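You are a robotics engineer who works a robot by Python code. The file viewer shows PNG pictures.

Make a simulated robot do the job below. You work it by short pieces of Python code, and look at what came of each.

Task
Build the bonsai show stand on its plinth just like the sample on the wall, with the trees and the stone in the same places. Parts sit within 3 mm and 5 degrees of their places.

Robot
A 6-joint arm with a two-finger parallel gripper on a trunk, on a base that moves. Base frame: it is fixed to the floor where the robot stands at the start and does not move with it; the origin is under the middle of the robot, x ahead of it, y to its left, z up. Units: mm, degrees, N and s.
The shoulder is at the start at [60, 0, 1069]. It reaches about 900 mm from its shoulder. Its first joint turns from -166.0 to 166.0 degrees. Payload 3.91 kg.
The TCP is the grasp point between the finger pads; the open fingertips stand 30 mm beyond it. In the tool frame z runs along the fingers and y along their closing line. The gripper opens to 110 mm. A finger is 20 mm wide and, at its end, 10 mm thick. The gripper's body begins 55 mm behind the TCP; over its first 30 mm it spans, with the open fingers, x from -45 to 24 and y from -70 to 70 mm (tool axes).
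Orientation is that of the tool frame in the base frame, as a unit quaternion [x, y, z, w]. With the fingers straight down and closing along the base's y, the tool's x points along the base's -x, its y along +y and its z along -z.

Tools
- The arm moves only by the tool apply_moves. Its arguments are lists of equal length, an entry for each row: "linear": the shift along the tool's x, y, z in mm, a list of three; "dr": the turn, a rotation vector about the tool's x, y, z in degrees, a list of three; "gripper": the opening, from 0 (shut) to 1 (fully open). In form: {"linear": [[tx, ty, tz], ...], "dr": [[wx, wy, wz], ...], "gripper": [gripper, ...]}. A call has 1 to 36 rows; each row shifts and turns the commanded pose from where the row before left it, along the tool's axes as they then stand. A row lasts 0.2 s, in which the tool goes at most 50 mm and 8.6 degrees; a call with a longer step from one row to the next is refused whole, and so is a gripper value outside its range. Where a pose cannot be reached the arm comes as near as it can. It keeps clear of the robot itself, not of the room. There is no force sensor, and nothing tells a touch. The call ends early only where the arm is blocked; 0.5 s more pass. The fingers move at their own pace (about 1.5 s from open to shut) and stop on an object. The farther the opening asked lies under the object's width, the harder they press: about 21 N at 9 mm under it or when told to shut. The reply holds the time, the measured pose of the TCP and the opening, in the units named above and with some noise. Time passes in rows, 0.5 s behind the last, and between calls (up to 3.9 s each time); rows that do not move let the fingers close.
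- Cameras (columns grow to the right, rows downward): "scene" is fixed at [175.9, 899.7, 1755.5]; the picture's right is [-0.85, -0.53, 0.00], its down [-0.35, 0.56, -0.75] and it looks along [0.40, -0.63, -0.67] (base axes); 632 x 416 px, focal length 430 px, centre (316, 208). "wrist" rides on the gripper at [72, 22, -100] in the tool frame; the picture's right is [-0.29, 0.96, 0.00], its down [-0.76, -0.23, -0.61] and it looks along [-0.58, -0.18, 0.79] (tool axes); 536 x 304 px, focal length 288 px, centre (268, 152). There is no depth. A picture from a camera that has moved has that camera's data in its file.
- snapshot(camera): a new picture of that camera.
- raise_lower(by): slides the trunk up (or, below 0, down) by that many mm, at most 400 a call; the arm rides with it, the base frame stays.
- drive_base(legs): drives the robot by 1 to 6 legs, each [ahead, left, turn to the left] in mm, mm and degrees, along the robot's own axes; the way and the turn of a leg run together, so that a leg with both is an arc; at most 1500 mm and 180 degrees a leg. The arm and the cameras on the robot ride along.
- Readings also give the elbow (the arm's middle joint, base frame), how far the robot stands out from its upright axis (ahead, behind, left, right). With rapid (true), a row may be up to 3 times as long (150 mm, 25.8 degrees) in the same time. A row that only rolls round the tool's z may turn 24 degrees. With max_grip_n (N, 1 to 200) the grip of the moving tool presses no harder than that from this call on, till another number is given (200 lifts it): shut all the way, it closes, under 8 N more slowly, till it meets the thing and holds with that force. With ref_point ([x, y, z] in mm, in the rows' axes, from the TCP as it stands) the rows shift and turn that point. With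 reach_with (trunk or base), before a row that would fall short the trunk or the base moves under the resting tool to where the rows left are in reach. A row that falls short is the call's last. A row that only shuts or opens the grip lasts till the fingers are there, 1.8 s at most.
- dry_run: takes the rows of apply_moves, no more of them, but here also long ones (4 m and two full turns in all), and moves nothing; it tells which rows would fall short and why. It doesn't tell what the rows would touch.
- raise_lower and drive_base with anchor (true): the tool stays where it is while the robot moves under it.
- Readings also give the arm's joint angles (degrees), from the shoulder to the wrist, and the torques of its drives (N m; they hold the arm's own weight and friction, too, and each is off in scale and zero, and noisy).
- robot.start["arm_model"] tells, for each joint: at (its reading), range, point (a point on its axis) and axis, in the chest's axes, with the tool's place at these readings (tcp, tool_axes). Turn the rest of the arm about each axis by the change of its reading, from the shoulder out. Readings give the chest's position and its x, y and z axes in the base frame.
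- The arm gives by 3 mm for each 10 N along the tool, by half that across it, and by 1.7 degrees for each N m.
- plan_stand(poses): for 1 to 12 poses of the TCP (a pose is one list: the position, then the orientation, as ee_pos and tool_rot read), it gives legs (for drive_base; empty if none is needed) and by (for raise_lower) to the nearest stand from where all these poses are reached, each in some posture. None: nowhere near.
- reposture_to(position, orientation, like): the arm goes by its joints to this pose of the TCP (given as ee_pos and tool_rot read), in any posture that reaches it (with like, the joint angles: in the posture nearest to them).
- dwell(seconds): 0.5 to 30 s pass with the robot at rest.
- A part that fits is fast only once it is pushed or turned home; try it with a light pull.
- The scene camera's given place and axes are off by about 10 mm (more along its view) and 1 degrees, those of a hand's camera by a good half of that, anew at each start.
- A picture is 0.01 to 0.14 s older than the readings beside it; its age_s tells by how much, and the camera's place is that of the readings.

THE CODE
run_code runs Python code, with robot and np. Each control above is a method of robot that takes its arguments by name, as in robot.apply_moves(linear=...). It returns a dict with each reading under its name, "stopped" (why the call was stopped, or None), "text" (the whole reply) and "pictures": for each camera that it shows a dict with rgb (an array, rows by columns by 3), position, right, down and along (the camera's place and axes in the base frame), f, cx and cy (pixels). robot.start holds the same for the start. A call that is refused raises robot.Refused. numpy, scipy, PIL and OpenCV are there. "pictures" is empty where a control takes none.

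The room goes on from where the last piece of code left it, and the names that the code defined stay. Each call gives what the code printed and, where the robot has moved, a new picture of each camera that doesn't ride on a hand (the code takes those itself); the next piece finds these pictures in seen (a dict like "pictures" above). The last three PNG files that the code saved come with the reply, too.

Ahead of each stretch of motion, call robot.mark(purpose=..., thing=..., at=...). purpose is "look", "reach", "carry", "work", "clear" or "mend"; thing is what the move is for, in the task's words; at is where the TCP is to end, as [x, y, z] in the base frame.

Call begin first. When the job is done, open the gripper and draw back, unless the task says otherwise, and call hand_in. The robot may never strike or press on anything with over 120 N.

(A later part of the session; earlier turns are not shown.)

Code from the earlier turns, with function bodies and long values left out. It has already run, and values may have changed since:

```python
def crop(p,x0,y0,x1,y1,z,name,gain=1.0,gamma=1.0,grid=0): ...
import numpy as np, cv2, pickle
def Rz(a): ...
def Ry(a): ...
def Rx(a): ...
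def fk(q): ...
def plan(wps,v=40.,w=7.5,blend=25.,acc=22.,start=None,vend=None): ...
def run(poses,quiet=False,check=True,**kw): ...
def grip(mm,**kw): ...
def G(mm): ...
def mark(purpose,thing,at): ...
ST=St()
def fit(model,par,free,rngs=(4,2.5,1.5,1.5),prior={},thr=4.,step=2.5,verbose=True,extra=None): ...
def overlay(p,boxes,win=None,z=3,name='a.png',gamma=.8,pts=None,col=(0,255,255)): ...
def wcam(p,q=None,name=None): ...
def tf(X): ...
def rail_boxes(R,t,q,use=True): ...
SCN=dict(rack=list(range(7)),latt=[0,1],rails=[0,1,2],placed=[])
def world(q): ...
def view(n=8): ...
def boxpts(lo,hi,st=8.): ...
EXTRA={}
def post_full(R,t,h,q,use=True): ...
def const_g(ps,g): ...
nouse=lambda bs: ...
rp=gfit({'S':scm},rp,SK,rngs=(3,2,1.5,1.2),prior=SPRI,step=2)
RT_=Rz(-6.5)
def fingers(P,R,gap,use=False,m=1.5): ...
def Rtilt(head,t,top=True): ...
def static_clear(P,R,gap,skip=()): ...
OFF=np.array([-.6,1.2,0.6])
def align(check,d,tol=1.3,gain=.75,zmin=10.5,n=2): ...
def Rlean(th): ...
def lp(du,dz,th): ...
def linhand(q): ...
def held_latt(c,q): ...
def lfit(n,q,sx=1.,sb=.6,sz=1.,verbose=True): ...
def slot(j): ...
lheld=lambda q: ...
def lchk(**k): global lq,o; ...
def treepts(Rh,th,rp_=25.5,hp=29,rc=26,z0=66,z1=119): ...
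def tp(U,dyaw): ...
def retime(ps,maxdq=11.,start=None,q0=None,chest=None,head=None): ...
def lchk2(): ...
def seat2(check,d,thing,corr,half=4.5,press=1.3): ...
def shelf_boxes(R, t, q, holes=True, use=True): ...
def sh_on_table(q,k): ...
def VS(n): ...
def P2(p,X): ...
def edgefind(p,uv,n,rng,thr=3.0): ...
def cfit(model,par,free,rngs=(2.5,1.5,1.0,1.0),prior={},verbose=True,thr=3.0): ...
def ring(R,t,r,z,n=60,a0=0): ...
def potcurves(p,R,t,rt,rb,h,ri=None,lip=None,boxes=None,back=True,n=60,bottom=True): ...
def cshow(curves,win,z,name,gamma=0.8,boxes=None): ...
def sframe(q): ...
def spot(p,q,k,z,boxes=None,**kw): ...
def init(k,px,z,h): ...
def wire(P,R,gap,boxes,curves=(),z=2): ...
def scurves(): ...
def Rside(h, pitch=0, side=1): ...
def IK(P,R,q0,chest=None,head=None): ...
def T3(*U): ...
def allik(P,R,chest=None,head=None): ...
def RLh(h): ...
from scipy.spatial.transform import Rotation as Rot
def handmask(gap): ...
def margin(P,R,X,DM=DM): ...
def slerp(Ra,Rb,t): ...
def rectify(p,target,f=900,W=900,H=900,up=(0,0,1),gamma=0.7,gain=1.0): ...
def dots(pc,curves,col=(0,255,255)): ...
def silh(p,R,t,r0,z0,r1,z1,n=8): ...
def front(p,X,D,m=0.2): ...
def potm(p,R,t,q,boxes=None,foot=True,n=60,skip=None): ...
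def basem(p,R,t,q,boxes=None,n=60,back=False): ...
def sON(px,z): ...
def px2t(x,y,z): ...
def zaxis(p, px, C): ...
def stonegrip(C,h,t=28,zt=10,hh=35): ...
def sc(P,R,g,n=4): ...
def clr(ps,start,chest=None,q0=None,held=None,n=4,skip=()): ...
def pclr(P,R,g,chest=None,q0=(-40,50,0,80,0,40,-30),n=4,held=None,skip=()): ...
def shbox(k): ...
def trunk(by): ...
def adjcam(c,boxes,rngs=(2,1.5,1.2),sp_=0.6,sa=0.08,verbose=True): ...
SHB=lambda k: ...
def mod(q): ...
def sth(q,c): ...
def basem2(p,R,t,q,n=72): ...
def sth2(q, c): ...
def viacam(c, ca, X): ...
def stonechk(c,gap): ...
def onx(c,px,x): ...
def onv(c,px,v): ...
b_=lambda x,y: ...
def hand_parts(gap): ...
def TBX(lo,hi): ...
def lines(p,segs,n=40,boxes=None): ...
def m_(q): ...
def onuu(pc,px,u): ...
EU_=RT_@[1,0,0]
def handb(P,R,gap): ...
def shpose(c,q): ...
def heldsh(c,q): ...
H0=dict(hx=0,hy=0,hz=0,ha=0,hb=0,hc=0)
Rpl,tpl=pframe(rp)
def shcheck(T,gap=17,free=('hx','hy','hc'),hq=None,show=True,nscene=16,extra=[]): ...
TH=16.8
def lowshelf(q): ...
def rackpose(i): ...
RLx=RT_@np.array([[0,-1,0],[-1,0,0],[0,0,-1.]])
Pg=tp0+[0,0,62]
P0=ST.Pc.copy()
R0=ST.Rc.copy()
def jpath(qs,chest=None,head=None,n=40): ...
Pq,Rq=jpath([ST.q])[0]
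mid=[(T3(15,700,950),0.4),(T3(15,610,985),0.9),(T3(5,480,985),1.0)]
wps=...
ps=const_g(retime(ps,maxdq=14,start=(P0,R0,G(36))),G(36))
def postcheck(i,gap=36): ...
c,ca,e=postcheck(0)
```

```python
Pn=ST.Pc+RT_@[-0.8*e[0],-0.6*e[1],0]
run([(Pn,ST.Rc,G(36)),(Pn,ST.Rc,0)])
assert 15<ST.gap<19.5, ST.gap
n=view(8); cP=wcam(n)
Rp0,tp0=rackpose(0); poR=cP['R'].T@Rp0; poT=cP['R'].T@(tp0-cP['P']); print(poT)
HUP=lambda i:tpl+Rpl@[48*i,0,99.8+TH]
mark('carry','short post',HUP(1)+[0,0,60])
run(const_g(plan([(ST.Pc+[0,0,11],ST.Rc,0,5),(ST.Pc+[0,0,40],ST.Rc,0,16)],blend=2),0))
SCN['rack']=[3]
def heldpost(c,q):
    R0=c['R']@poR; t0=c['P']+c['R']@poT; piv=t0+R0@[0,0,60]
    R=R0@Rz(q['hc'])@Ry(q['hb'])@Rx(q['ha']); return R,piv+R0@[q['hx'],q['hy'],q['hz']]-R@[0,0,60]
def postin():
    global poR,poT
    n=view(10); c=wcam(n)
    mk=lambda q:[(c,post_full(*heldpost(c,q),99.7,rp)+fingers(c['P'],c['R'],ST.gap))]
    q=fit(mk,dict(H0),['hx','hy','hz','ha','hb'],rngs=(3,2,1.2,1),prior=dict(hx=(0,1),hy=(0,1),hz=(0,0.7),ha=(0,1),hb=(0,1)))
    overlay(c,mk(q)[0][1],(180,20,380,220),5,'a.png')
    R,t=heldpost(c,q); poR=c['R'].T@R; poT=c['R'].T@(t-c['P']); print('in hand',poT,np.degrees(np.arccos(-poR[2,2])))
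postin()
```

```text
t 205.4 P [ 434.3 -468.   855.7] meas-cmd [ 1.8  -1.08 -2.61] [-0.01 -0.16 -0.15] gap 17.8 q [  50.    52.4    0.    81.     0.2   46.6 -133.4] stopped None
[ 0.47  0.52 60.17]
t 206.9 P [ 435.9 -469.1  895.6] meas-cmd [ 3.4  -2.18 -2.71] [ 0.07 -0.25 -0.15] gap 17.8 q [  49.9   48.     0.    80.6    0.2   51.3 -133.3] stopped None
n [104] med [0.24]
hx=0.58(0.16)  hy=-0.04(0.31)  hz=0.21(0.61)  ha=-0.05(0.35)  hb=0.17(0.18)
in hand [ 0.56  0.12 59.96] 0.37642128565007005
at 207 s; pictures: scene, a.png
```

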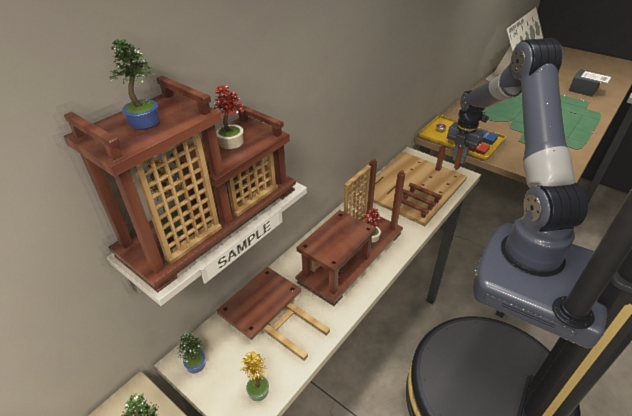

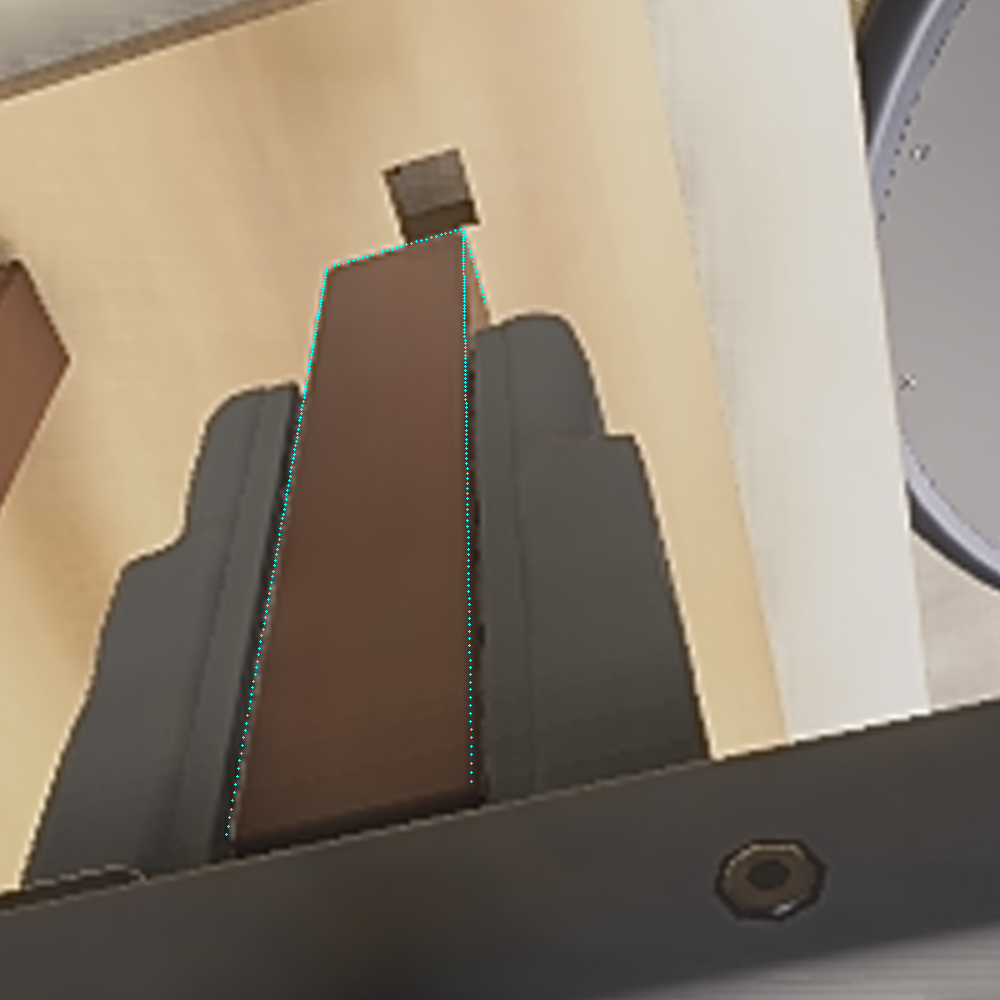

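```python
def postpts(): return boxpts(np.array([-9,-9,-8.]),np.array([9,9,108.]),5.0)@poR.T+poT
H=HUP(1); Rt=Rpl@poR.T; Pt=H-Rt@poT; print(tf(Pt),np.degrees(Rot.from_matrix(Rt.T@ST.Rc).magnitude()))
wps=[(T3(68,130,985),Rt,0),(T3(125,420,1125),Rt,0),(T3(180,640,1122),Rt,0),(Pt+RT_@[-1,8,70],Rt,0,28),(Pt+[0,0,14],Rt,0,14)]
ps=const_g(plan(wps,blend=30),0); s=clr(ps,None,held=postpts(),n=7); print(len(ps),s)
```

```text
[191.71 653.58 985.65] 0.4274159366172036
25 6 row 24/25 (held, part@144,733,917) | 8 row 18/25 (held, part@191,573,920) | 12 row 24/25 (finger, part@191,573,920) | 19 row 24/25 (held, part@191,653,910) | 23 row 24/25 (held, part@191,653,858) | 28 row 24/25 (held, part@192,733,862) | 30 row 24/25 (body, part@191,573,920) | q min [ -18.   20.   61.    0.   52. -133.    0.] max [ 50.  46.  88.   0.  84. -65.   0.] maxstep [5. 4. 5. 0. 4. 5.]
at 207 s; pictures: none, as the robot has not moved
```

```python
wps=[(T3(68,130,985),Rt,0),(T3(120,420,1125),Rt,0),(T3(165,655,1118),Rt,0),(Pt+RT_@[-1,9,70],Rt,0,28),(Pt+[0,0,14],Rt,0,14)]
ps=const_g(plan(wps,blend=30),0); s=clr(ps,None,held=postpts(),n=5); print(len(ps),s)
mark('carry','short post',Pt)
run(ps); assert ST.gap>16
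MC=lambda p:np.array([p['right'],p['down'],p['along']]).T
def pcheck(H,show=False,sp_=1.0):
    n=view(8); c=wcam(n); R=c['R']@poR; t=c['P']+c['R']@poT
    oth=sum([EXTRA[k] for k in EXTRA if k in('stone','redpot','redcrown')],[])
    hb=nouse(post_full(R,t,99.7,rp))+fingers(c['P'],c['R'],ST.gap)
    ca=adjcam(c,world(rp)+hb+oth,sp_=sp_,sa=0.1,verbose=show)
    t2=viacam(c,ca,t); R2=MC(ca)@MC(c).T@R
    print('reading',np.round(Rpl.T@(t-H),2),'camera',np.round(Rpl.T@(t2-H),2),'tilt',np.round(np.degrees(Rot.from_matrix(Rpl.T@R2).as_rotvec()),2))
    pcheck.v=(c,ca,R2,t2); return Rpl.T@(t2-H)
e=pcheck(H,True); c,ca,R2,t2=pcheck.v
overlay(ca,world(rp)+post_full(R2,t2,99.7,rp)+fingers(c['P'],c['R'],18),(100,0,500,220),3.3,'a.png')
```

```text
25 6 row 24/25 (held, part@144,733,917) | 12 row 24/25 (finger, part@191,573,920) | 13 row 24/25 (held, part@191,573,920) | 19 row 24/25 (held, part@191,653,910) | 23 row 24/25 (held, part@191,653,858) | q min [ -19.   19.   63.    0.   52. -133.    0.] max [ 50.  46.  88.   0.  82. -64.   0.] maxstep [5. 4. 4. 0. 4. 5.]
t 212.8 P [623.7  73.  999.1] meas-cmd [ 0.97 -0.01 -0.55] [0.38 0.06 0.06] gap 17.8 q [-17.5  43.3   0.   67.8   0.4  68.4 -65.9] stopped None
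n [362] med [0.18]
cx_=-0.05(0.10)  cy_=-0.65(0.14)  cz_=-0.43(0.12)  ca=0.02(0.04)  cb=0.09(0.04)  cc=0.10(0.04)
reading [ 1.33 -0.29 13.68] camera [ 0.96 -0.85 13.23] tilt [0.39 0.08 0.15]
at 213 s; pictures: scene, a.png
```

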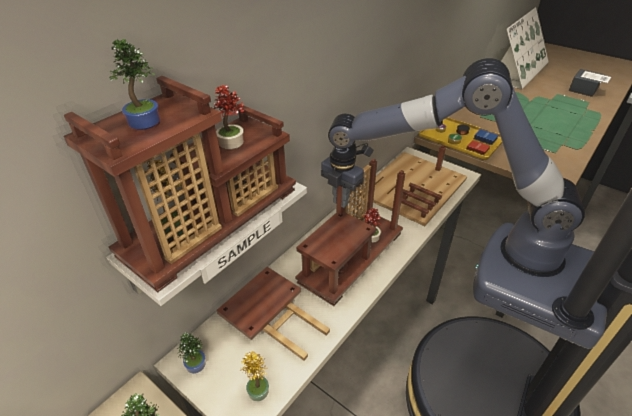

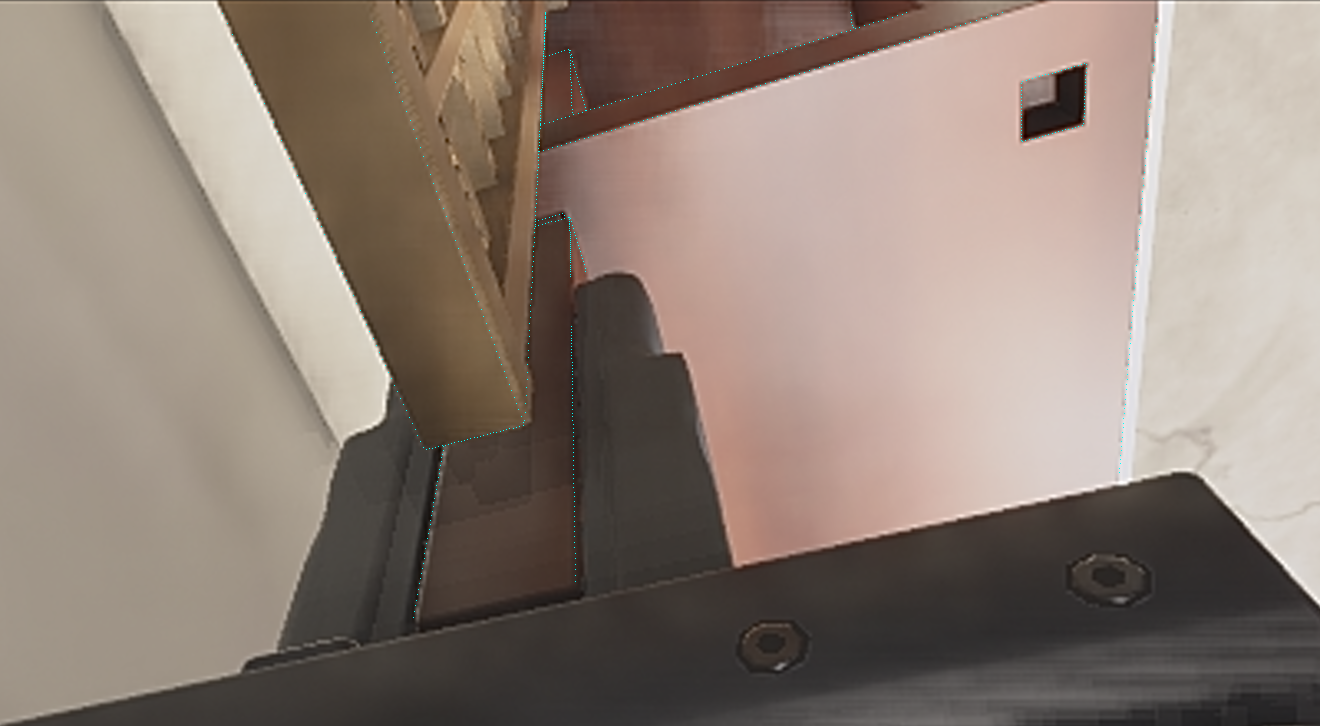

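```python
mark('work','short post',Pt)
d=Rpl@[-0.75*e[0],-0.75*e[1],0]
run(const_g(plan([(ST.Pc+d+[0,0,-3.5],ST.Rc,0,4),(ST.Pc+d+[0,0,-e[2]-1.7],ST.Rc,0,3.5)],blend=1),0))
e=pcheck(H); print(ST.last['joint torques'])
```

```text
t 214.1 P [622.9  73.2 987.7] meas-cmd [ 0.82 -0.53  2.97] [ 0.21 -0.09  0.06] gap 17.8 q [-17.6  44.2   0.   68.6   0.3  66.7 -65.8] stopped None
reading [0.4  0.47 1.76] camera [ 0.28 -0.37  1.16] tilt [0.31 0.08 0.05]
[-0.26, -14.71, -0.1, -4.14, -0.02, -0.1, -0.06]
at 214 s; pictures: scene
```

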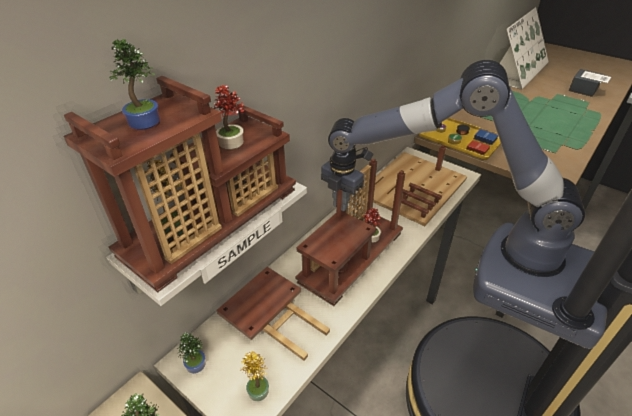

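```python
c,ca,R2,t2=pcheck.v
hb=fingers(c['P'],c['R'],ST.gap)
W=[b for b in world(rp)]
cs=adjcam(c,lowshelf(rp)+nouse([b for b in W if b['c'][2]<900 or b['h'][2]>20])+nouse(post_full(R2,t2,99.7,rp))+hb,sp_=1.5,sa=0.1)
print(Rpl.T@(viacam(c,cs,c['P']+c['R']@poT)-H))
overlay(cs,lowshelf(rp)+post_full(Rpl,H,99.7,rp)+hb+nouse([b for b in W if b['h'][2]>20]),(235,35,305,105),14,'a.png')
crop(c,235,35,305,105,14,'b.png',gamma=0.7)
```

```text
n [189] med [0.15]
cx_=-0.20(0.40)  cy_=-0.91(0.33)  cz_=-0.13(0.59)  ca=-0.01(0.08)  cb=0.01(0.09)  cc=-0.10(0.06)
[ 0.4  -0.53  1.61]
at 214 s; pictures: a.png, b.png
```

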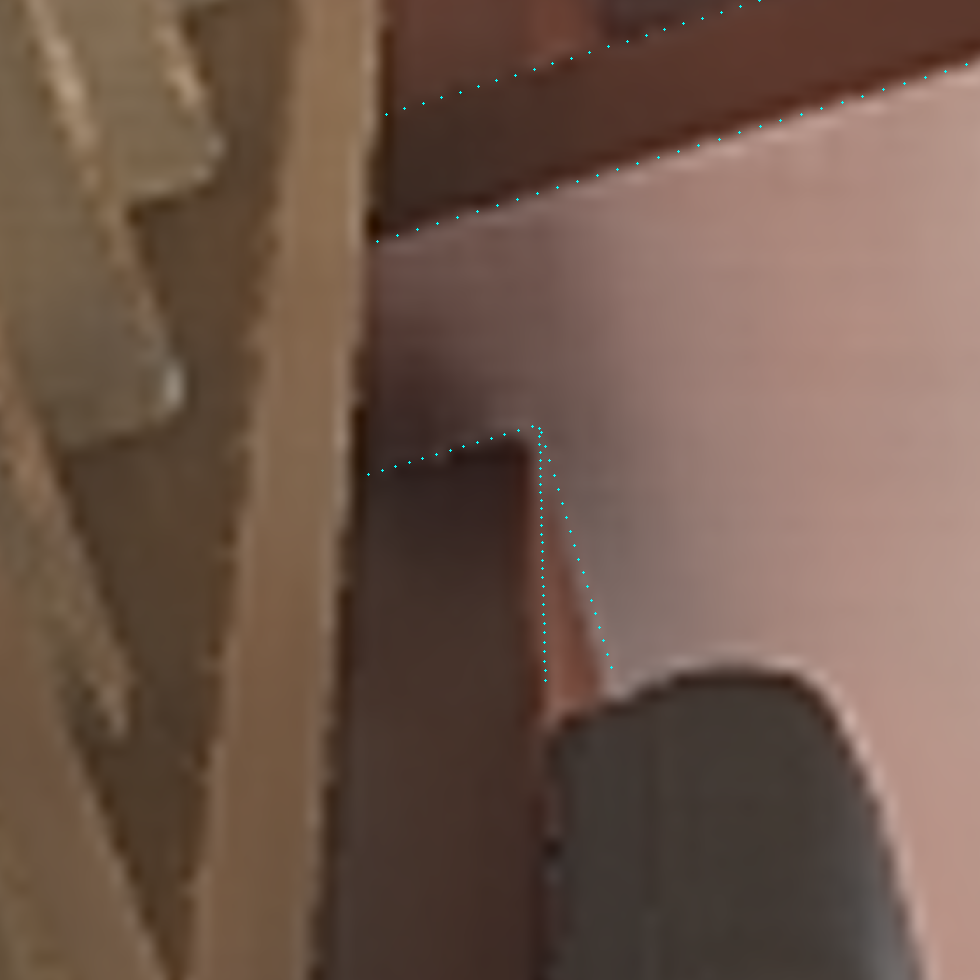

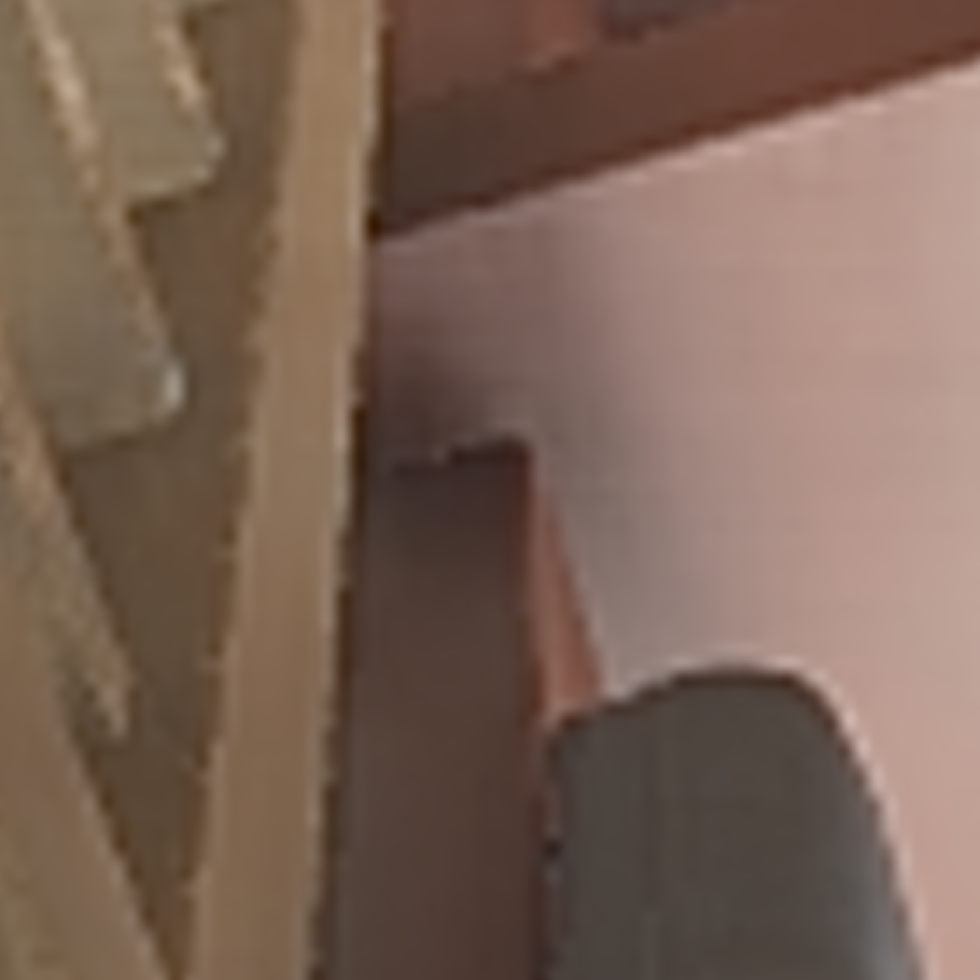

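```python
def upper(i): return lambda q:post_full(Rpl,HUP(i),99.7,q)[:2]
mark('clear','short post',ST.Pc+[0,0,100])
grip(36)
SCN['placed'].append(upper(1))
n=view(8); c=wcam(n); hb=fingers(c['P'],c['R'],36)
W=world(rp)[:-2]
cs=adjcam(c,W+nouse(upper(1)(rp))+hb,sp_=1.0,sa=0.1,verbose=False)
def standing(q,H): return Rpl@Ry(q['hb'])@Rx(q['ha']),H+Rpl@[q['hx'],q['hy'],q['hz']]
q_=fit(lambda q:[(cs,post_full(*standing(q,H),99.7,rp)+nouse(W)+hb)],dict(H0),['hx','hy','hz'],rngs=(2,1.5,1),prior=dict(hx=(0,1),hy=(0,1),hz=(0,2)))
overlay(cs,W+upper(1)(rp)+hb,(200,30,340,200),6,'a.png')
Rp3,tp3=rackpose(3); Pg=tp3+[0,0,62]
O2=np.array([1.6,-1.6,-1.6])
wps=[(ST.Pc+[0,0,100],ST.Rc,G(36),30),(T3(170,460,1105),RLx,G(36)),(Pg+[0,0,125]-O2,RLx,G(36)),(Pg+[0,0,40]-O2,RLx,G(36),25),(Pg-O2,RLx,G(36),12)]
ps=const_g(plan(wps,blend=22),G(36)); print(len(ps),clr(ps,None,n=6))
```

```text
t 214.6 P [622.8  74.  984.3] meas-cmd [ 0.72  0.27 -0.43] [0.22 0.07 0.13] gap 35.6 q [-17.5  44.5   0.   68.6   0.3  66.4 -65.8] stopped None
n [104] med [0.22]
hx=0.02(0.07)  hy=-0.41(0.22)  hz=0.86(0.78)
26 8 row 21/26 (finger, part@135,94,845) | 8 row 0/26 (finger, part@191,653,975) | 11 row 21/26 (finger, part@135,94,897) | 12 row 0/26 (finger, part@191,653,1027) | 15 row 0/26 (body, part@191,653,1027) | 15 row 25/26 (body, part@135,94,897) | q min [ -18.   27.   62.    0.   54. -128.    0.] max [ 45.  58.  78.   0.  80. -66.   0.] maxstep [5. 3. 4. 0. 4. 5.]
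at 215 s; pictures: scene, a.png
```

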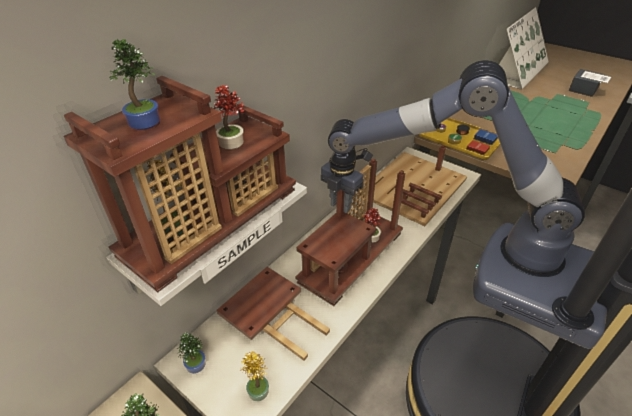

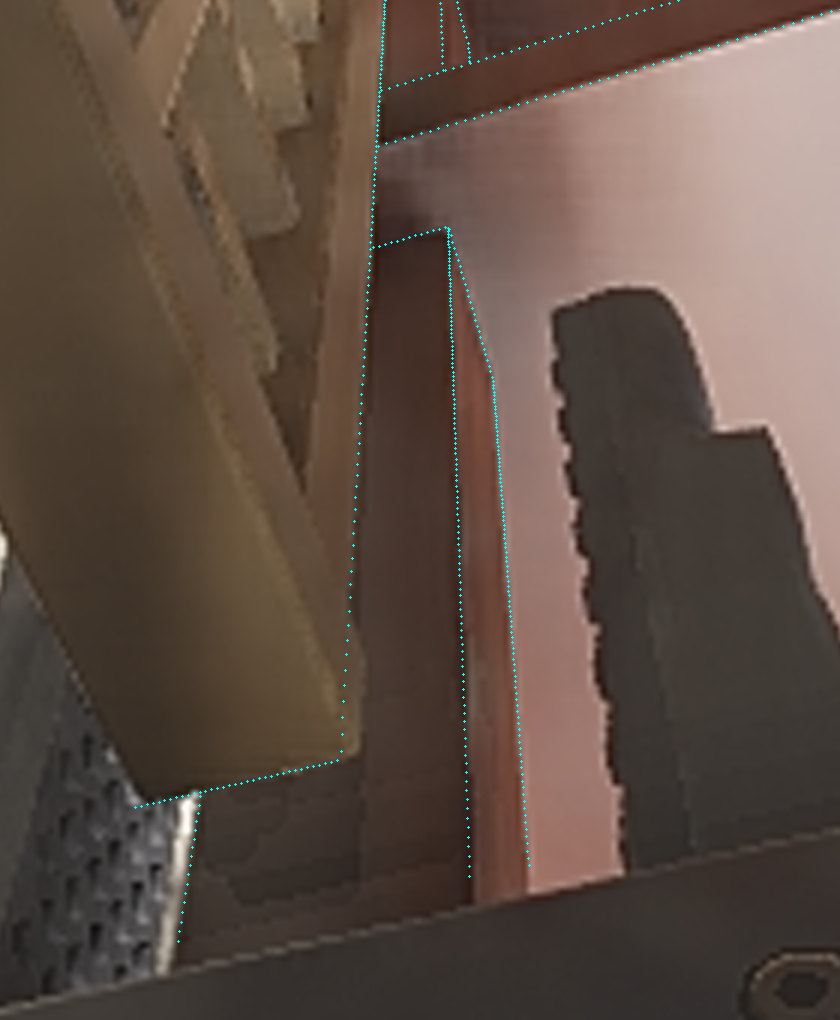

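```python
mark('reach','short post',Pg)
run(ps)
c,ca,e=postcheck(3)
```

```text
t 221.0 P [ 505.2 -476.1  858.7] meas-cmd [ 2.67 -1.19 -0.81] [ 0.07 -0.25 -0.15] gap 35.6 q [  45.    58.2    0.    68.     0.3   53.7 -128.4] stopped None
TCP - post base (u,v,z): reading [ 0.81  0.57 62.37] camera [ 1.05  0.4  61.72]
at 221 s; pictures: scene
```

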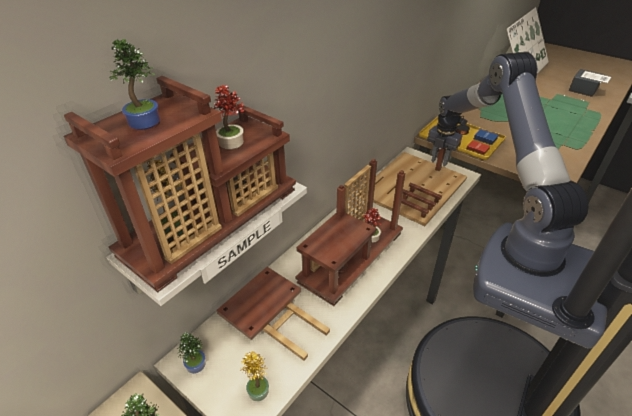

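```python
grip(0)
assert 15<ST.gap<19.5, ST.gap
n=view(8); cP=wcam(n)
poR=cP['R'].T@Rp3; poT=cP['R'].T@(tp3-cP['P']); print(poT)
H=HUP(-1)
mark('carry','short post',H+[0,0,62])
run(const_g(plan([(ST.Pc+[0,0,11],ST.Rc,0,5),(ST.Pc+[0,0,40],ST.Rc,0,16)],blend=2),0))
SCN['rack']=[]
assert ST.gap>16
postin()
Rt=Rpl@poR.T; Pt=H-Rt@poT; print(tf(Pt),np.degrees(Rot.from_matrix(Rt.T@ST.Rc).magnitude()))
wps=[(T3(120,160,960),Rt,0),(T3(28,480,1030),Rt,0),(Pt+RT_@[-14,-22,55],Rt,0,30),(Pt+[-0.6,0.3,14],Rt,0,14)]
ps=const_g(plan(wps,blend=30),0); s=clr(ps,None,held=postpts(),n=6); print(len(ps),s)
```

```text
t 221.8 P [ 504.3 -474.3  857.6] meas-cmd [ 1.77  0.61 -1.91] [ 0.15 -0.17 -0.15] gap 17.6 q [  44.9   58.1    0.    68.1    0.2   53.8 -128.3] stopped None
[ 1.94  0.29 62.03]
t 223.2 P [ 504.3 -476.4  897.1] meas-cmd [ 1.77 -1.49 -2.41] [ 0.15 -0.17 -0.15] gap 17.5 q [  45.1   54.     0.    67.8    0.2   58.2 -128.4] stopped None
n [121] med [0.18]
hx=0.17(0.13)  hy=0.34(0.25)  hz=0.09(0.41)  ha=0.47(0.14)  hb=-0.07(0.09)
in hand [ 1.1   0.06 61.94] 0.26780815494917504
[ 95.94 654.83 987.62] 0.39936231217730667
21 6 row 20/21 (held, part@144,733,917) | 19 row 20/21 (held, part@95,653,910) | 23 row 20/21 (held, part@95,653,858) | 27 row 12/21 (finger, part@95,493,917) | 31 row 12/21 (finger, part@95,493,1027) | 36 row 13/21 (held, part@95,493,917) | q min [ -23.   13.   70.   -0.   56. -128.    0.] max [ 44.  52. 108.  -0.  65. -60.   0.] maxstep [6. 5. 6. 0. 1. 6.]
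at 223 s; pictures: scene, a.png
```

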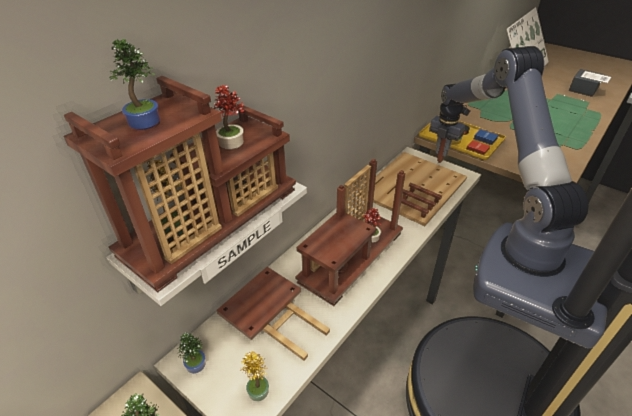

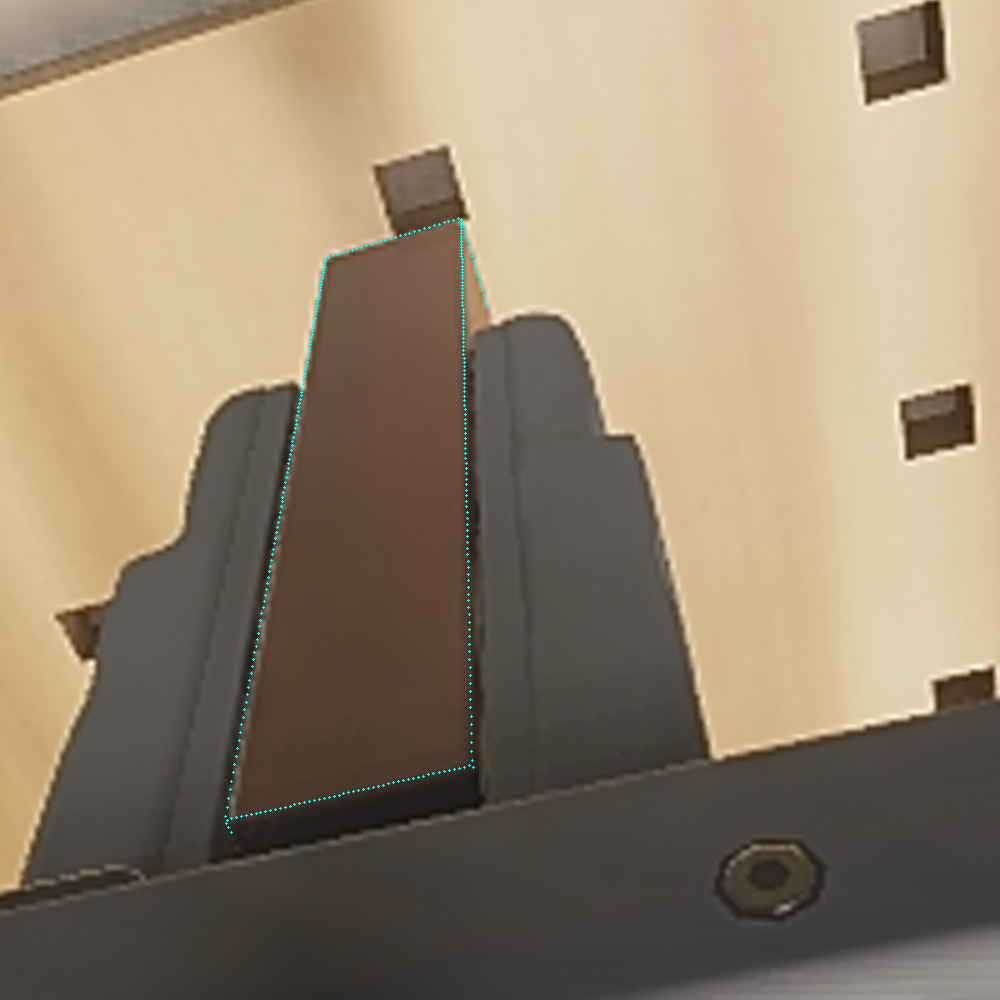

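```python
run(ps); assert ST.gap>16
e=pcheck(H,True); c,ca,R2,t2=pcheck.v
overlay(ca,world(rp)+post_full(R2,t2,99.7,rp)+fingers(c['P'],c['R'],18),(60,0,460,220),3.3,'a.png')
```

```text
t 228.4 P [ 528.4   83.8 1002.7] meas-cmd [ 1.3  -1.43  1.08] [ 0.02 -0.07  0.15] gap 17.5 q [-22.8  31.7   0.   86.7  -0.3  61.6 -60.3] stopped None
n [611] med [0.2]
cx_=-1.06(0.18)  cy_=-0.94(0.13)  cz_=-0.21(0.08)  ca=-0.02(0.03)  cb=-0.17(0.04)  cc=0.16(0.04)
reading [ 1.25 -1.18 14.47] camera [ 0.61 -2.18 14.33] tilt [ 0.06 -0.27  0.26]
at 228 s; pictures: scene, a.png
```

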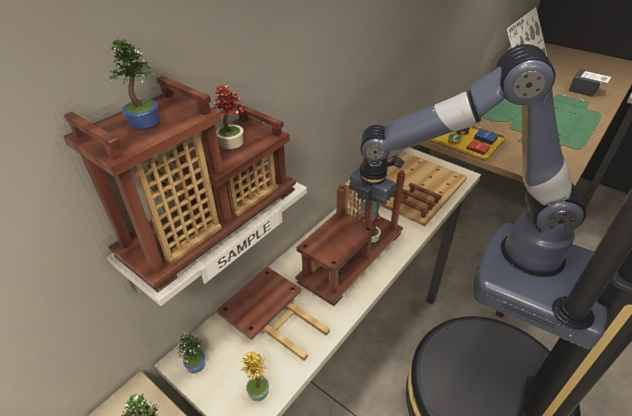

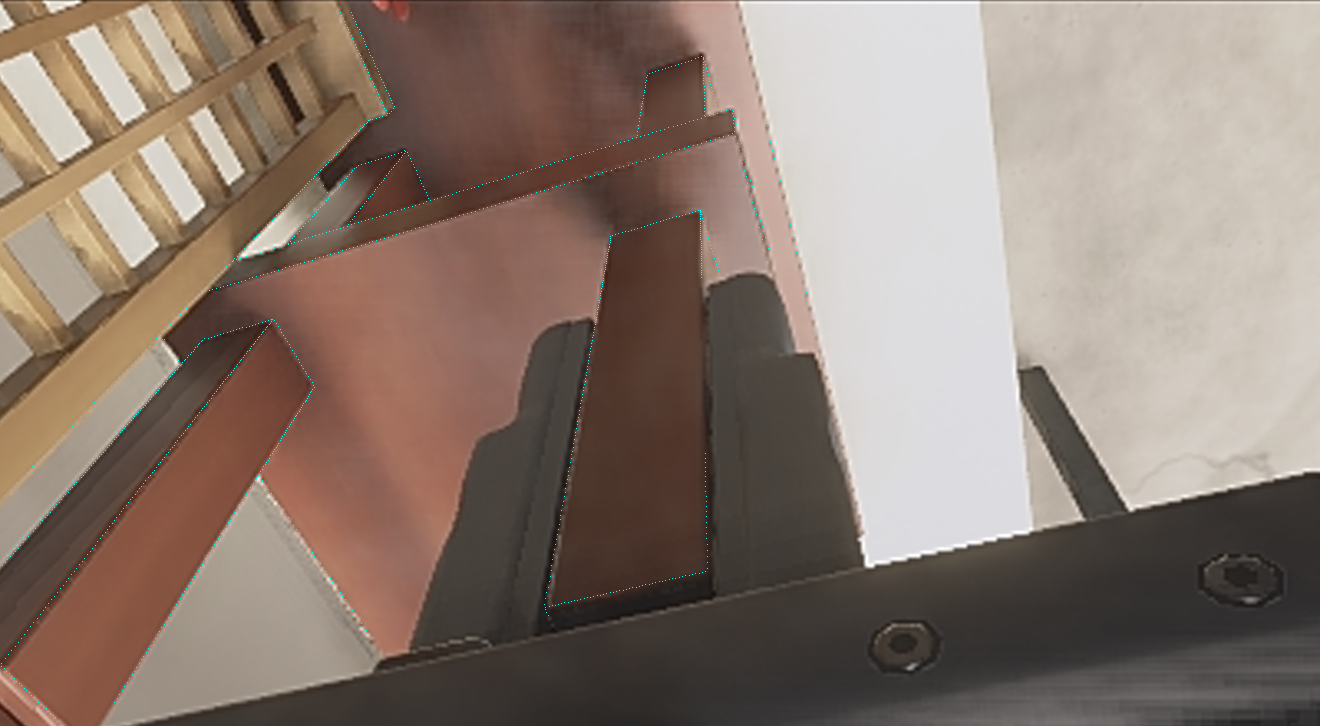

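```python
mark('work','short post',Pt)
d=Rpl@[-0.75*e[0],-0.75*e[1],0]
run([(ST.Pc+d+[0,0,-(e[2]-11)],ST.Rc,0)])
e=pcheck(H)
if np.hypot(e[0],e[1])<1.5:
    d=Rpl@[-0.5*e[0],-0.5*e[1],0]
    run(const_g(plan([(ST.Pc+d+[0,0,-2],ST.Rc,0,3),(ST.Pc+d+[0,0,-e[2]-1.2],ST.Rc,0,3.5)],blend=1),0))
    e=pcheck(H); print(ST.last['joint torques'])
```

```text
t 229.1 P [528.9  86.3 998.8] meas-cmd [ 2.07 -0.6   0.51] [ 0.02 -0.07  0.15] gap 17.5 q [-23.   32.2   0.   86.6  -0.3  61.1 -60.1] stopped None
reading [ 1.53  0.79 11.31] camera [1.01 0.1  9.42] tilt [ 0.13 -0.35  0.2 ]
t 230.2 P [528.3  86.5 988.8] meas-cmd [ 1.97 -0.41  1.13] [ 0.02 -0.07  0.15] gap 17.5 q [-23.   32.9   0.   87.5  -0.2  59.5 -60.1] stopped None
reading [0.33 1.51 1.05] camera [-0.71 -0.    0.07] tilt [ 0.23 -0.38  0.19]
[0.34, -11.84, -0.41, -4.93, 0.0, -0.03, 0.01]
at 230 s; pictures: scene
```

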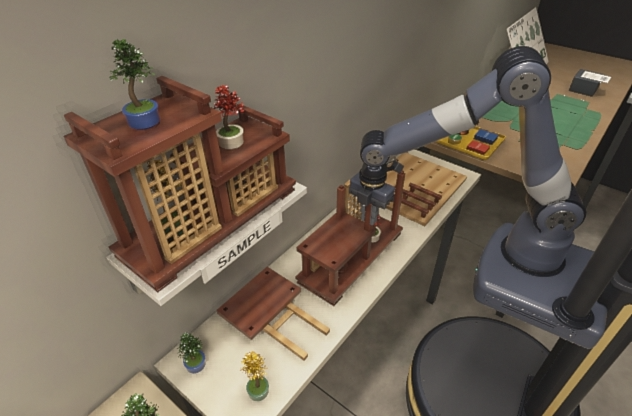

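```python
SCN['placed'].append(upper(-1))
for b in rail_boxes(np.eye(3),np.zeros(3),rp): print(np.round(b['c'],1),np.round(b['h'],1),b['use'])
def railrack(k): return RT_,T3(rp['r%du'%k],rp['r%dv'%k],rp['rz'])
RLOW=tpl+Rpl@[0,160,99.8+TH]
def railgrip(t_,tilt,zt=18): 
    R=Rtilt(0,tilt,False); return t_+[0,0,26]-zt*R[:,2],R
for tilt in(15,20,25):
    P,R=railgrip(RLOW,tilt); print(tilt,'low',pclr(P,R,14,n=3,q0=(-40,40,0,80,-20,30,60))); print('   +45',pclr(P+[0,0,45],R,14,n=3,q0=(-40,40,0,80,-20,30,60)))
    P,R=railgrip(railrack(2)[1],tilt); print('   rack',pclr(P,R,30,n=3,q0=(10,40,0,110,0,30,0)))
    print('   front',pclr(T3(5,493,990),R,14,n=2,q0=(-10,10,0,130,0,30,0)))
```

```text
[ 0.   0.  25.9] [61.6  6.5  5.3] True
[-48.    0.   10.3] [ 6.7  6.7 10.3] True
[48.   0.  10.3] [ 6.7  6.7 10.3] True
15 low 12 (finger, part@144,733,917) | 31 (wrist, wallshelf) | 37 (forearm, wallshelf) [-38, 47, 0, 68, -13, 54, 52]
   +45 13 (body, wallshelf) | 23 (wrist, wallshelf) | 39 (body, sample) [-38, 44, 0, 66, -12, 60, 50]
   rack 8 (finger, part@100,369,821) | 12 (finger, part@165,229,787) | 15 (finger, part@100,321,821) [18, 44, 0, 111, 16, 11, -26]
   front 65 (finger, part@95,493,917) | 76 (body, part@95,493,917) [-7, 8, 0, 124, -6, 34, 18]
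20 low 11 (finger, part@144,733,917) | 43 (finger, part@192,813,910) | 44 (finger, part@192,813,858) [-40, 46, 0, 72, -19, 50, 57]
   +45 18 (body, wallshelf) | 34 (wrist, wallshelf) | 44 (body, sample) [-40, 42, 0, 69, -17, 55, 55]
   rack 8 (finger, part@100,369,821) | 11 (finger, part@165,229,787) | 15 (finger, part@100,321,821) [18, 44, 0, 115, 62, 4, -73]
   front 62 (finger, part@95,493,917) | 82 (body, part@95,493,917) [-8, 7, 0, 127, -11, 28, 23]
25 low 11 (finger, part@144,733,917) | 43 (finger, part@192,813,910) | 44 (finger, part@192,813,858) [-41, 45, 0, 75, -26, 45, 64]
   +45 27 (body, wallshelf) | 45 (wrist, wallshelf) | 52 (body, sample) [-41, 41, 0, 73, -24, 51, 61]
   rack 8 (finger, part@100,369,821) | 11 (finger, part@165,229,787) | 14 (finger, part@100,321,821) [19, 44, 0, 118, -39, -8, 28]
   front 60 (finger, part@95,493,917) | 83 (finger, part@95,493,1027) [-9, 6, 0, 130, -18, 22, 31]
at 230 s; pictures: none, as the robot has not moved
```

```python
Pg,RG=railgrip(railrack(2)[1],10); Pl,_=railgrip(RLOW,10)
print('low',pclr(Pl,RG,30,n=4,q0=(-40,40,0,80,-20,30,60))); print('   +22',pclr(Pl+[0,0,22],RG,14,n=4,q0=(-40,40,0,80,-20,30,60)))
P0=ST.Pc.copy(); R0=ST.Rc.copy()
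O3=np.array([0.8,-0.8,-0.8])
wps=[(P0+[0,0,92],R0,G(36),30),(T3(30,560,1085),slerp(R0,RG,0.35),G(36)),(T3(30,400,985),slerp(R0,RG,0.9),G(30)),(Pg+RT_@[-12,0,65]-O3,RG,G(30),28),(Pg-O3,RG,G(30),12)]
ps=plan(wps,start=(P0,R0,G(36)),blend=25); ps=const_g(ps[:8],G(36))+const_g(ps[8:],G(30))
print(len(ps),clr(ps,(P0,R0,G(36)),n=7))
# other way: straight out to the front, below the post's top
wps=[(P0+RT_@[0,-36,3],R0,G(36),22),(T3(20,575,995),slerp(R0,RG,0.1),G(36)),(T3(-5,450,975),slerp(R0,RG,0.6),G(30)),(Pg+RT_@[-25,0,70]-O3,RG,G(30),28),(Pg-O3,RG,G(30),12)]
ps2=plan(wps,start=(P0,R0,G(36)),blend=20); ps2=const_g(ps2[:6],G(36))+const_g(ps2[6:],G(30))
print(len(ps2),clr(ps2,(P0,R0,G(36)),n=7))
```

```text
low 12 (finger, part@144,733,917) | 14 (wrist, wallshelf) | 20 (forearm, wallshelf) | 36 (wrist, sample) [-37, 49, 0, 65, -8, 60, 47]
   +22 16 (wrist, wallshelf) | 27 (forearm, wallshelf) | 34 (finger, part@144,733,917) | 36 (wrist, sample) [-37, 47, 0, 63, -8, 62, 47]
25 8 row 0/25 (finger, part@95,653,975) | 8 row 24/25 (finger, part@100,369,821) | 11 row 3/25 (finger, part@95,653,1027) | 13 row 24/25 (finger, part@165,229,787) | 17 row 23/25 (finger, part@100,321,821) | 17 row 0/25 (body, part@95,653,1027) | 21 row 0/25 (body, part@95,653,975) | q min [-23.   9.  82.  -0.  18. -60.   0.] max [ 17.  44. 116.   6.  72. -14.   0.] maxstep [4. 5. 5. 0. 4. 5.]
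24 7 row 1/24 (finger, part@95,653,975) | 8 row 23/24 (finger, part@100,369,821) | 10 row 1/24 (finger, part@95,653,1027) | 13 row 23/24 (finger, part@165,229,787) | 14 row 0/24 (body, part@95,653,1027) | 17 row 22/24 (finger, part@100,321,821) | 18 row 0/24 (body, part@95,653,975) | q min [-22.  12.  89.  -0.  18. -63.   0.] max [ 18.  44. 121.   6.  59. -14.   0.] maxstep [4. 6. 8. 1. 3. 4.]
at 230 s; pictures: none, as the robot has not moved
```

```python
Pg,RG=railgrip(railrack(2)[1],12)
wps=[(P0+[0,0,92],R0,G(36),30),(T3(35,560,1085),slerp(R0,RG,0.35),G(36)),(T3(35,400,985),slerp(R0,RG,0.9),G(30)),(Pg+RT_@[-12,0,65]-O3,RG,G(30),28),(Pg-O3,RG,G(30),12)]
ps=plan(wps,start=(P0,R0,G(36)),blend=22); ps=const_g(ps[:8],G(36))+const_g(ps[8:],G(30))
print(len(ps),clr(ps,(P0,R0,G(36)),n=5))
mark('clear','short post',P0+[0,0,92])
grip(36)
n=view(6); c=wcam(n); hb=fingers(c['P'],c['R'],36); W=world(rp)[:-2]
cs=adjcam(c,W+nouse(upper(-1)(rp))+hb,sp_=1.0,sa=0.1,verbose=False)
q_=fit(lambda q:[(cs,post_full(*standing(q,H),99.7,rp)+nouse(W)+hb)],dict(H0),['hx','hy','hz'],rngs=(2,1.5,1),prior=dict(hx=(0,1),hy=(0,1),hz=(0,2)))
mark('reach','rail',Pg)
run(ps)
def railcheck(k,Pg,gap=30):
    n=view(8); c=wcam(n); ca=adjcam(c,world(rp)+fingers(c['P'],c['R'],gap),sp_=1.0,sa=0.1,verbose=False)
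    Pt_=viacam(c,ca,c['P']); print('TCP - wanted (u,v,z): reading',RT_.T@(c['P']-Pg),'camera',RT_.T@(Pt_-Pg))
    return c,ca,RT_.T@(Pt_-Pg)
c,ca,e=railcheck(2,Pg)
overlay(ca,world(rp)+fingers(c['P'],c['R'],30),None,2.4,'a.png')
```

```text
25 8 row 0/25 (finger, part@95,653,975) | 8 row 24/25 (finger, part@100,369,821) | 11 row 3/25 (finger, part@95,653,1027) | 13 row 24/25 (finger, part@165,229,787) | 17 row 24/25 (finger, part@100,321,821) | q min [-23.   9.  82.  -0.  15. -60.   0.] max [ 17.  44. 117.   8.  73. -15.   0.] maxstep [4. 5. 5. 1. 4. 5.]
t 231.0 P [528.   86.8 988.2] meas-cmd [ 1.67 -0.11  0.53] [0.11 0.01 0.15] gap 35.7 q [-23.1  33.    0.   87.6  -0.2  59.5 -60.1] stopped None
n [141] med [0.32]
hx=-1.08(0.11)  hy=-0.30(0.23)  hz=-0.16(0.29)
t 236.9 P [ 497.3 -201.   838.1] meas-cmd [ 1.06 -2.61 -2.21] [0.1  0.15 0.17] gap 30.5 q [ 17.4  43.7   0.  109.3   8.6  15.5 -18.9] stopped None
TCP - wanted (u,v,z): reading [ 1.03 -1.29 -1.52] camera [ 1.   -1.22 -1.34]
at 237 s; pictures: scene, a.png
```

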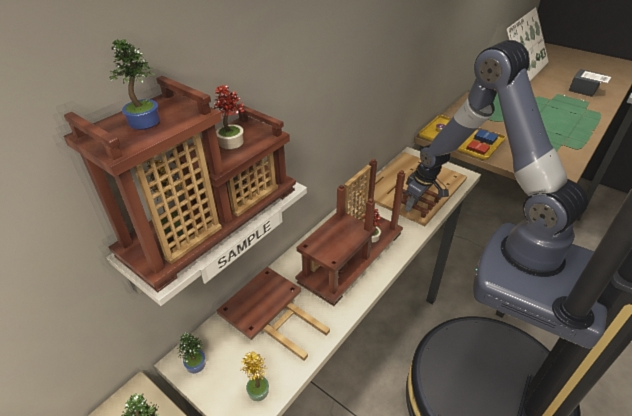

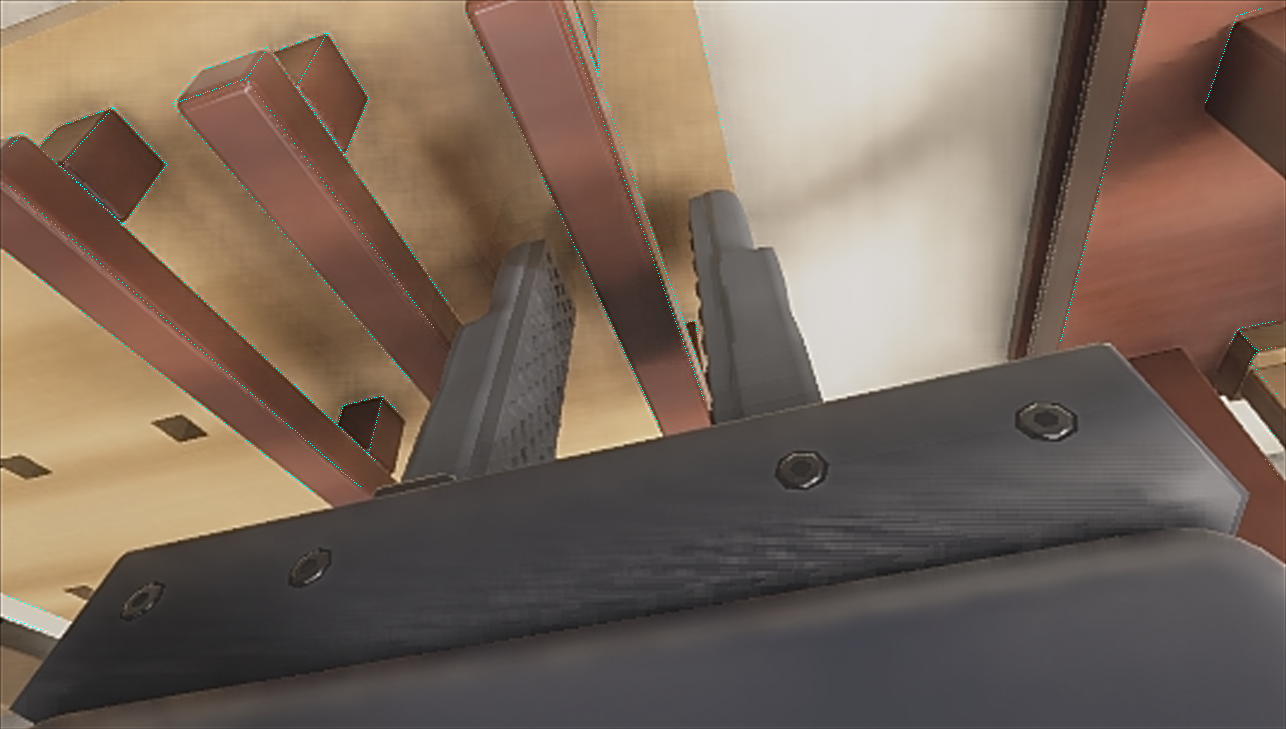

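```python
def heldrail(c,q):
    R0=c['R']@raR; t0=c['P']+c['R']@raT; piv=t0+R0@[0,0,26]
    R=R0@Rz(q['hc'])@Ry(q['hb'])@Rx(q['ha']); return R,piv+R0@[q['hx'],q['hy'],q['hz']]-R@[0,0,26]
def takerail(k,e,dest):
    global raR,raT
    if abs(e[1])>0.9:
        Pn=ST.Pc+RT_@[0,-0.7*e[1],0]; run([(Pn,ST.Rc,ST.g),(Pn,ST.Rc,0)])
    else: grip(0)
    assert 11<ST.gap<15, ST.gap
    n=view(8); c=wcam(n); ca=adjcam(c,world(rp)+fingers(c['P'],c['R'],13),sp_=1.0,sa=0.1,verbose=False)
    Rr,tr=railrack(k); Pt_=viacam(c,ca,c['P']); Rt_=MC(ca)@MC(c).T@c['R']
    raR=Rt_.T@Rr; raT=Rt_.T@(tr-Pt_); print('gripped',raT)
    mark('carry','rail',dest)
    run(const_g(plan([(ST.Pc+[0,0,11],ST.Rc,0,5),(ST.Pc+[0,0,45],ST.Rc,0,16)],blend=2),0))
    SCN['rails']=[j for j in SCN['rails'] if j!=k]
    railin()
def railin():
    global raR,raT
    n=view(10); c=wcam(n)
    mk=lambda q:[(c,rail_boxes(*heldrail(c,q),rp)+fingers(c['P'],c['R'],ST.gap))]
    q=fit(mk,dict(H0),['hx','hy','hz','ha','hb','hc'],rngs=(3,2,1.2,1),prior=dict(hx=(0,.5),hy=(0,.5),hz=(0,0.4),ha=(0,.5),hb=(0,.5),hc=(0,.5)))
    overlay(c,mk(q)[0][1],(160,0,380,200),5,'a.png')
    R,t=heldrail(c,q); raR=c['R'].T@R; raT=c['R'].T@(t-c['P']); print('in hand',raT,ST.gap)
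takerail(2,e,Pl)
```

```text
t 237.8 P [ 497.5 -199.5  838.9] meas-cmd [ 1.16 -1.96 -1.41] [ 0.2  -0.08  0.18] gap 13.0 q [ 17.3  43.7   0.  109.4   9.5  15.3 -19.7] stopped None
gripped [ 6.2  -0.04 41.97]
t 239.2 P [ 497.4 -198.8  883.9] meas-cmd [ 1.06 -1.26 -1.41] [ 0.31 -0.09  0.19] gap 13.0 q [ 17.4  36.2   0.  109.7   6.6  22.5 -16.7] stopped None
n [147] med [0.21]
hx=-0.68(0.27)  hy=0.12(0.09)  hz=0.85(0.31)  ha=0.46(0.29)  hb=0.68(0.40)  hc=0.04(0.12)
in hand [ 7.    0.29 40.94] 13.0
at 239 s; pictures: scene, a.png
```

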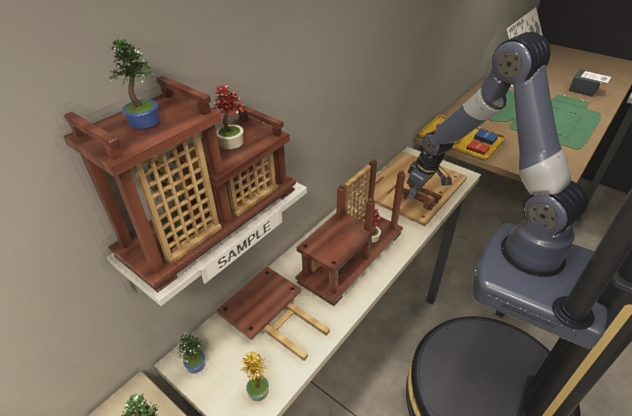

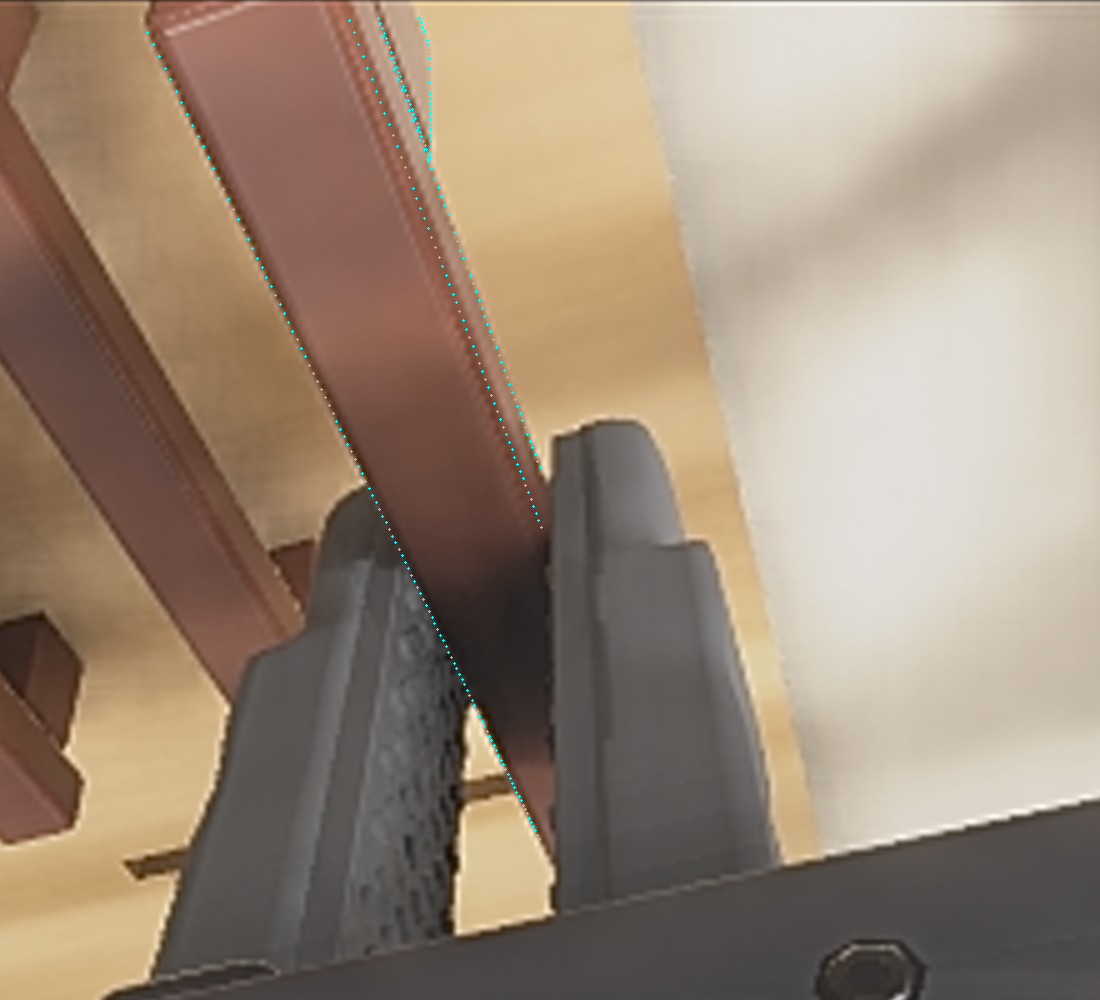

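```python
print(n)
k=int(n[1:]); cA_,cB_=wcam('w%d'%(k+1)) if False else None,None
names=[x for x in globals().get('WV',{})] if 'WV' in globals() else None
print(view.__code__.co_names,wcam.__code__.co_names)
```

```text
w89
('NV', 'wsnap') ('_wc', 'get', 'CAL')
at 239 s; pictures: none, as the robot has not moved
```

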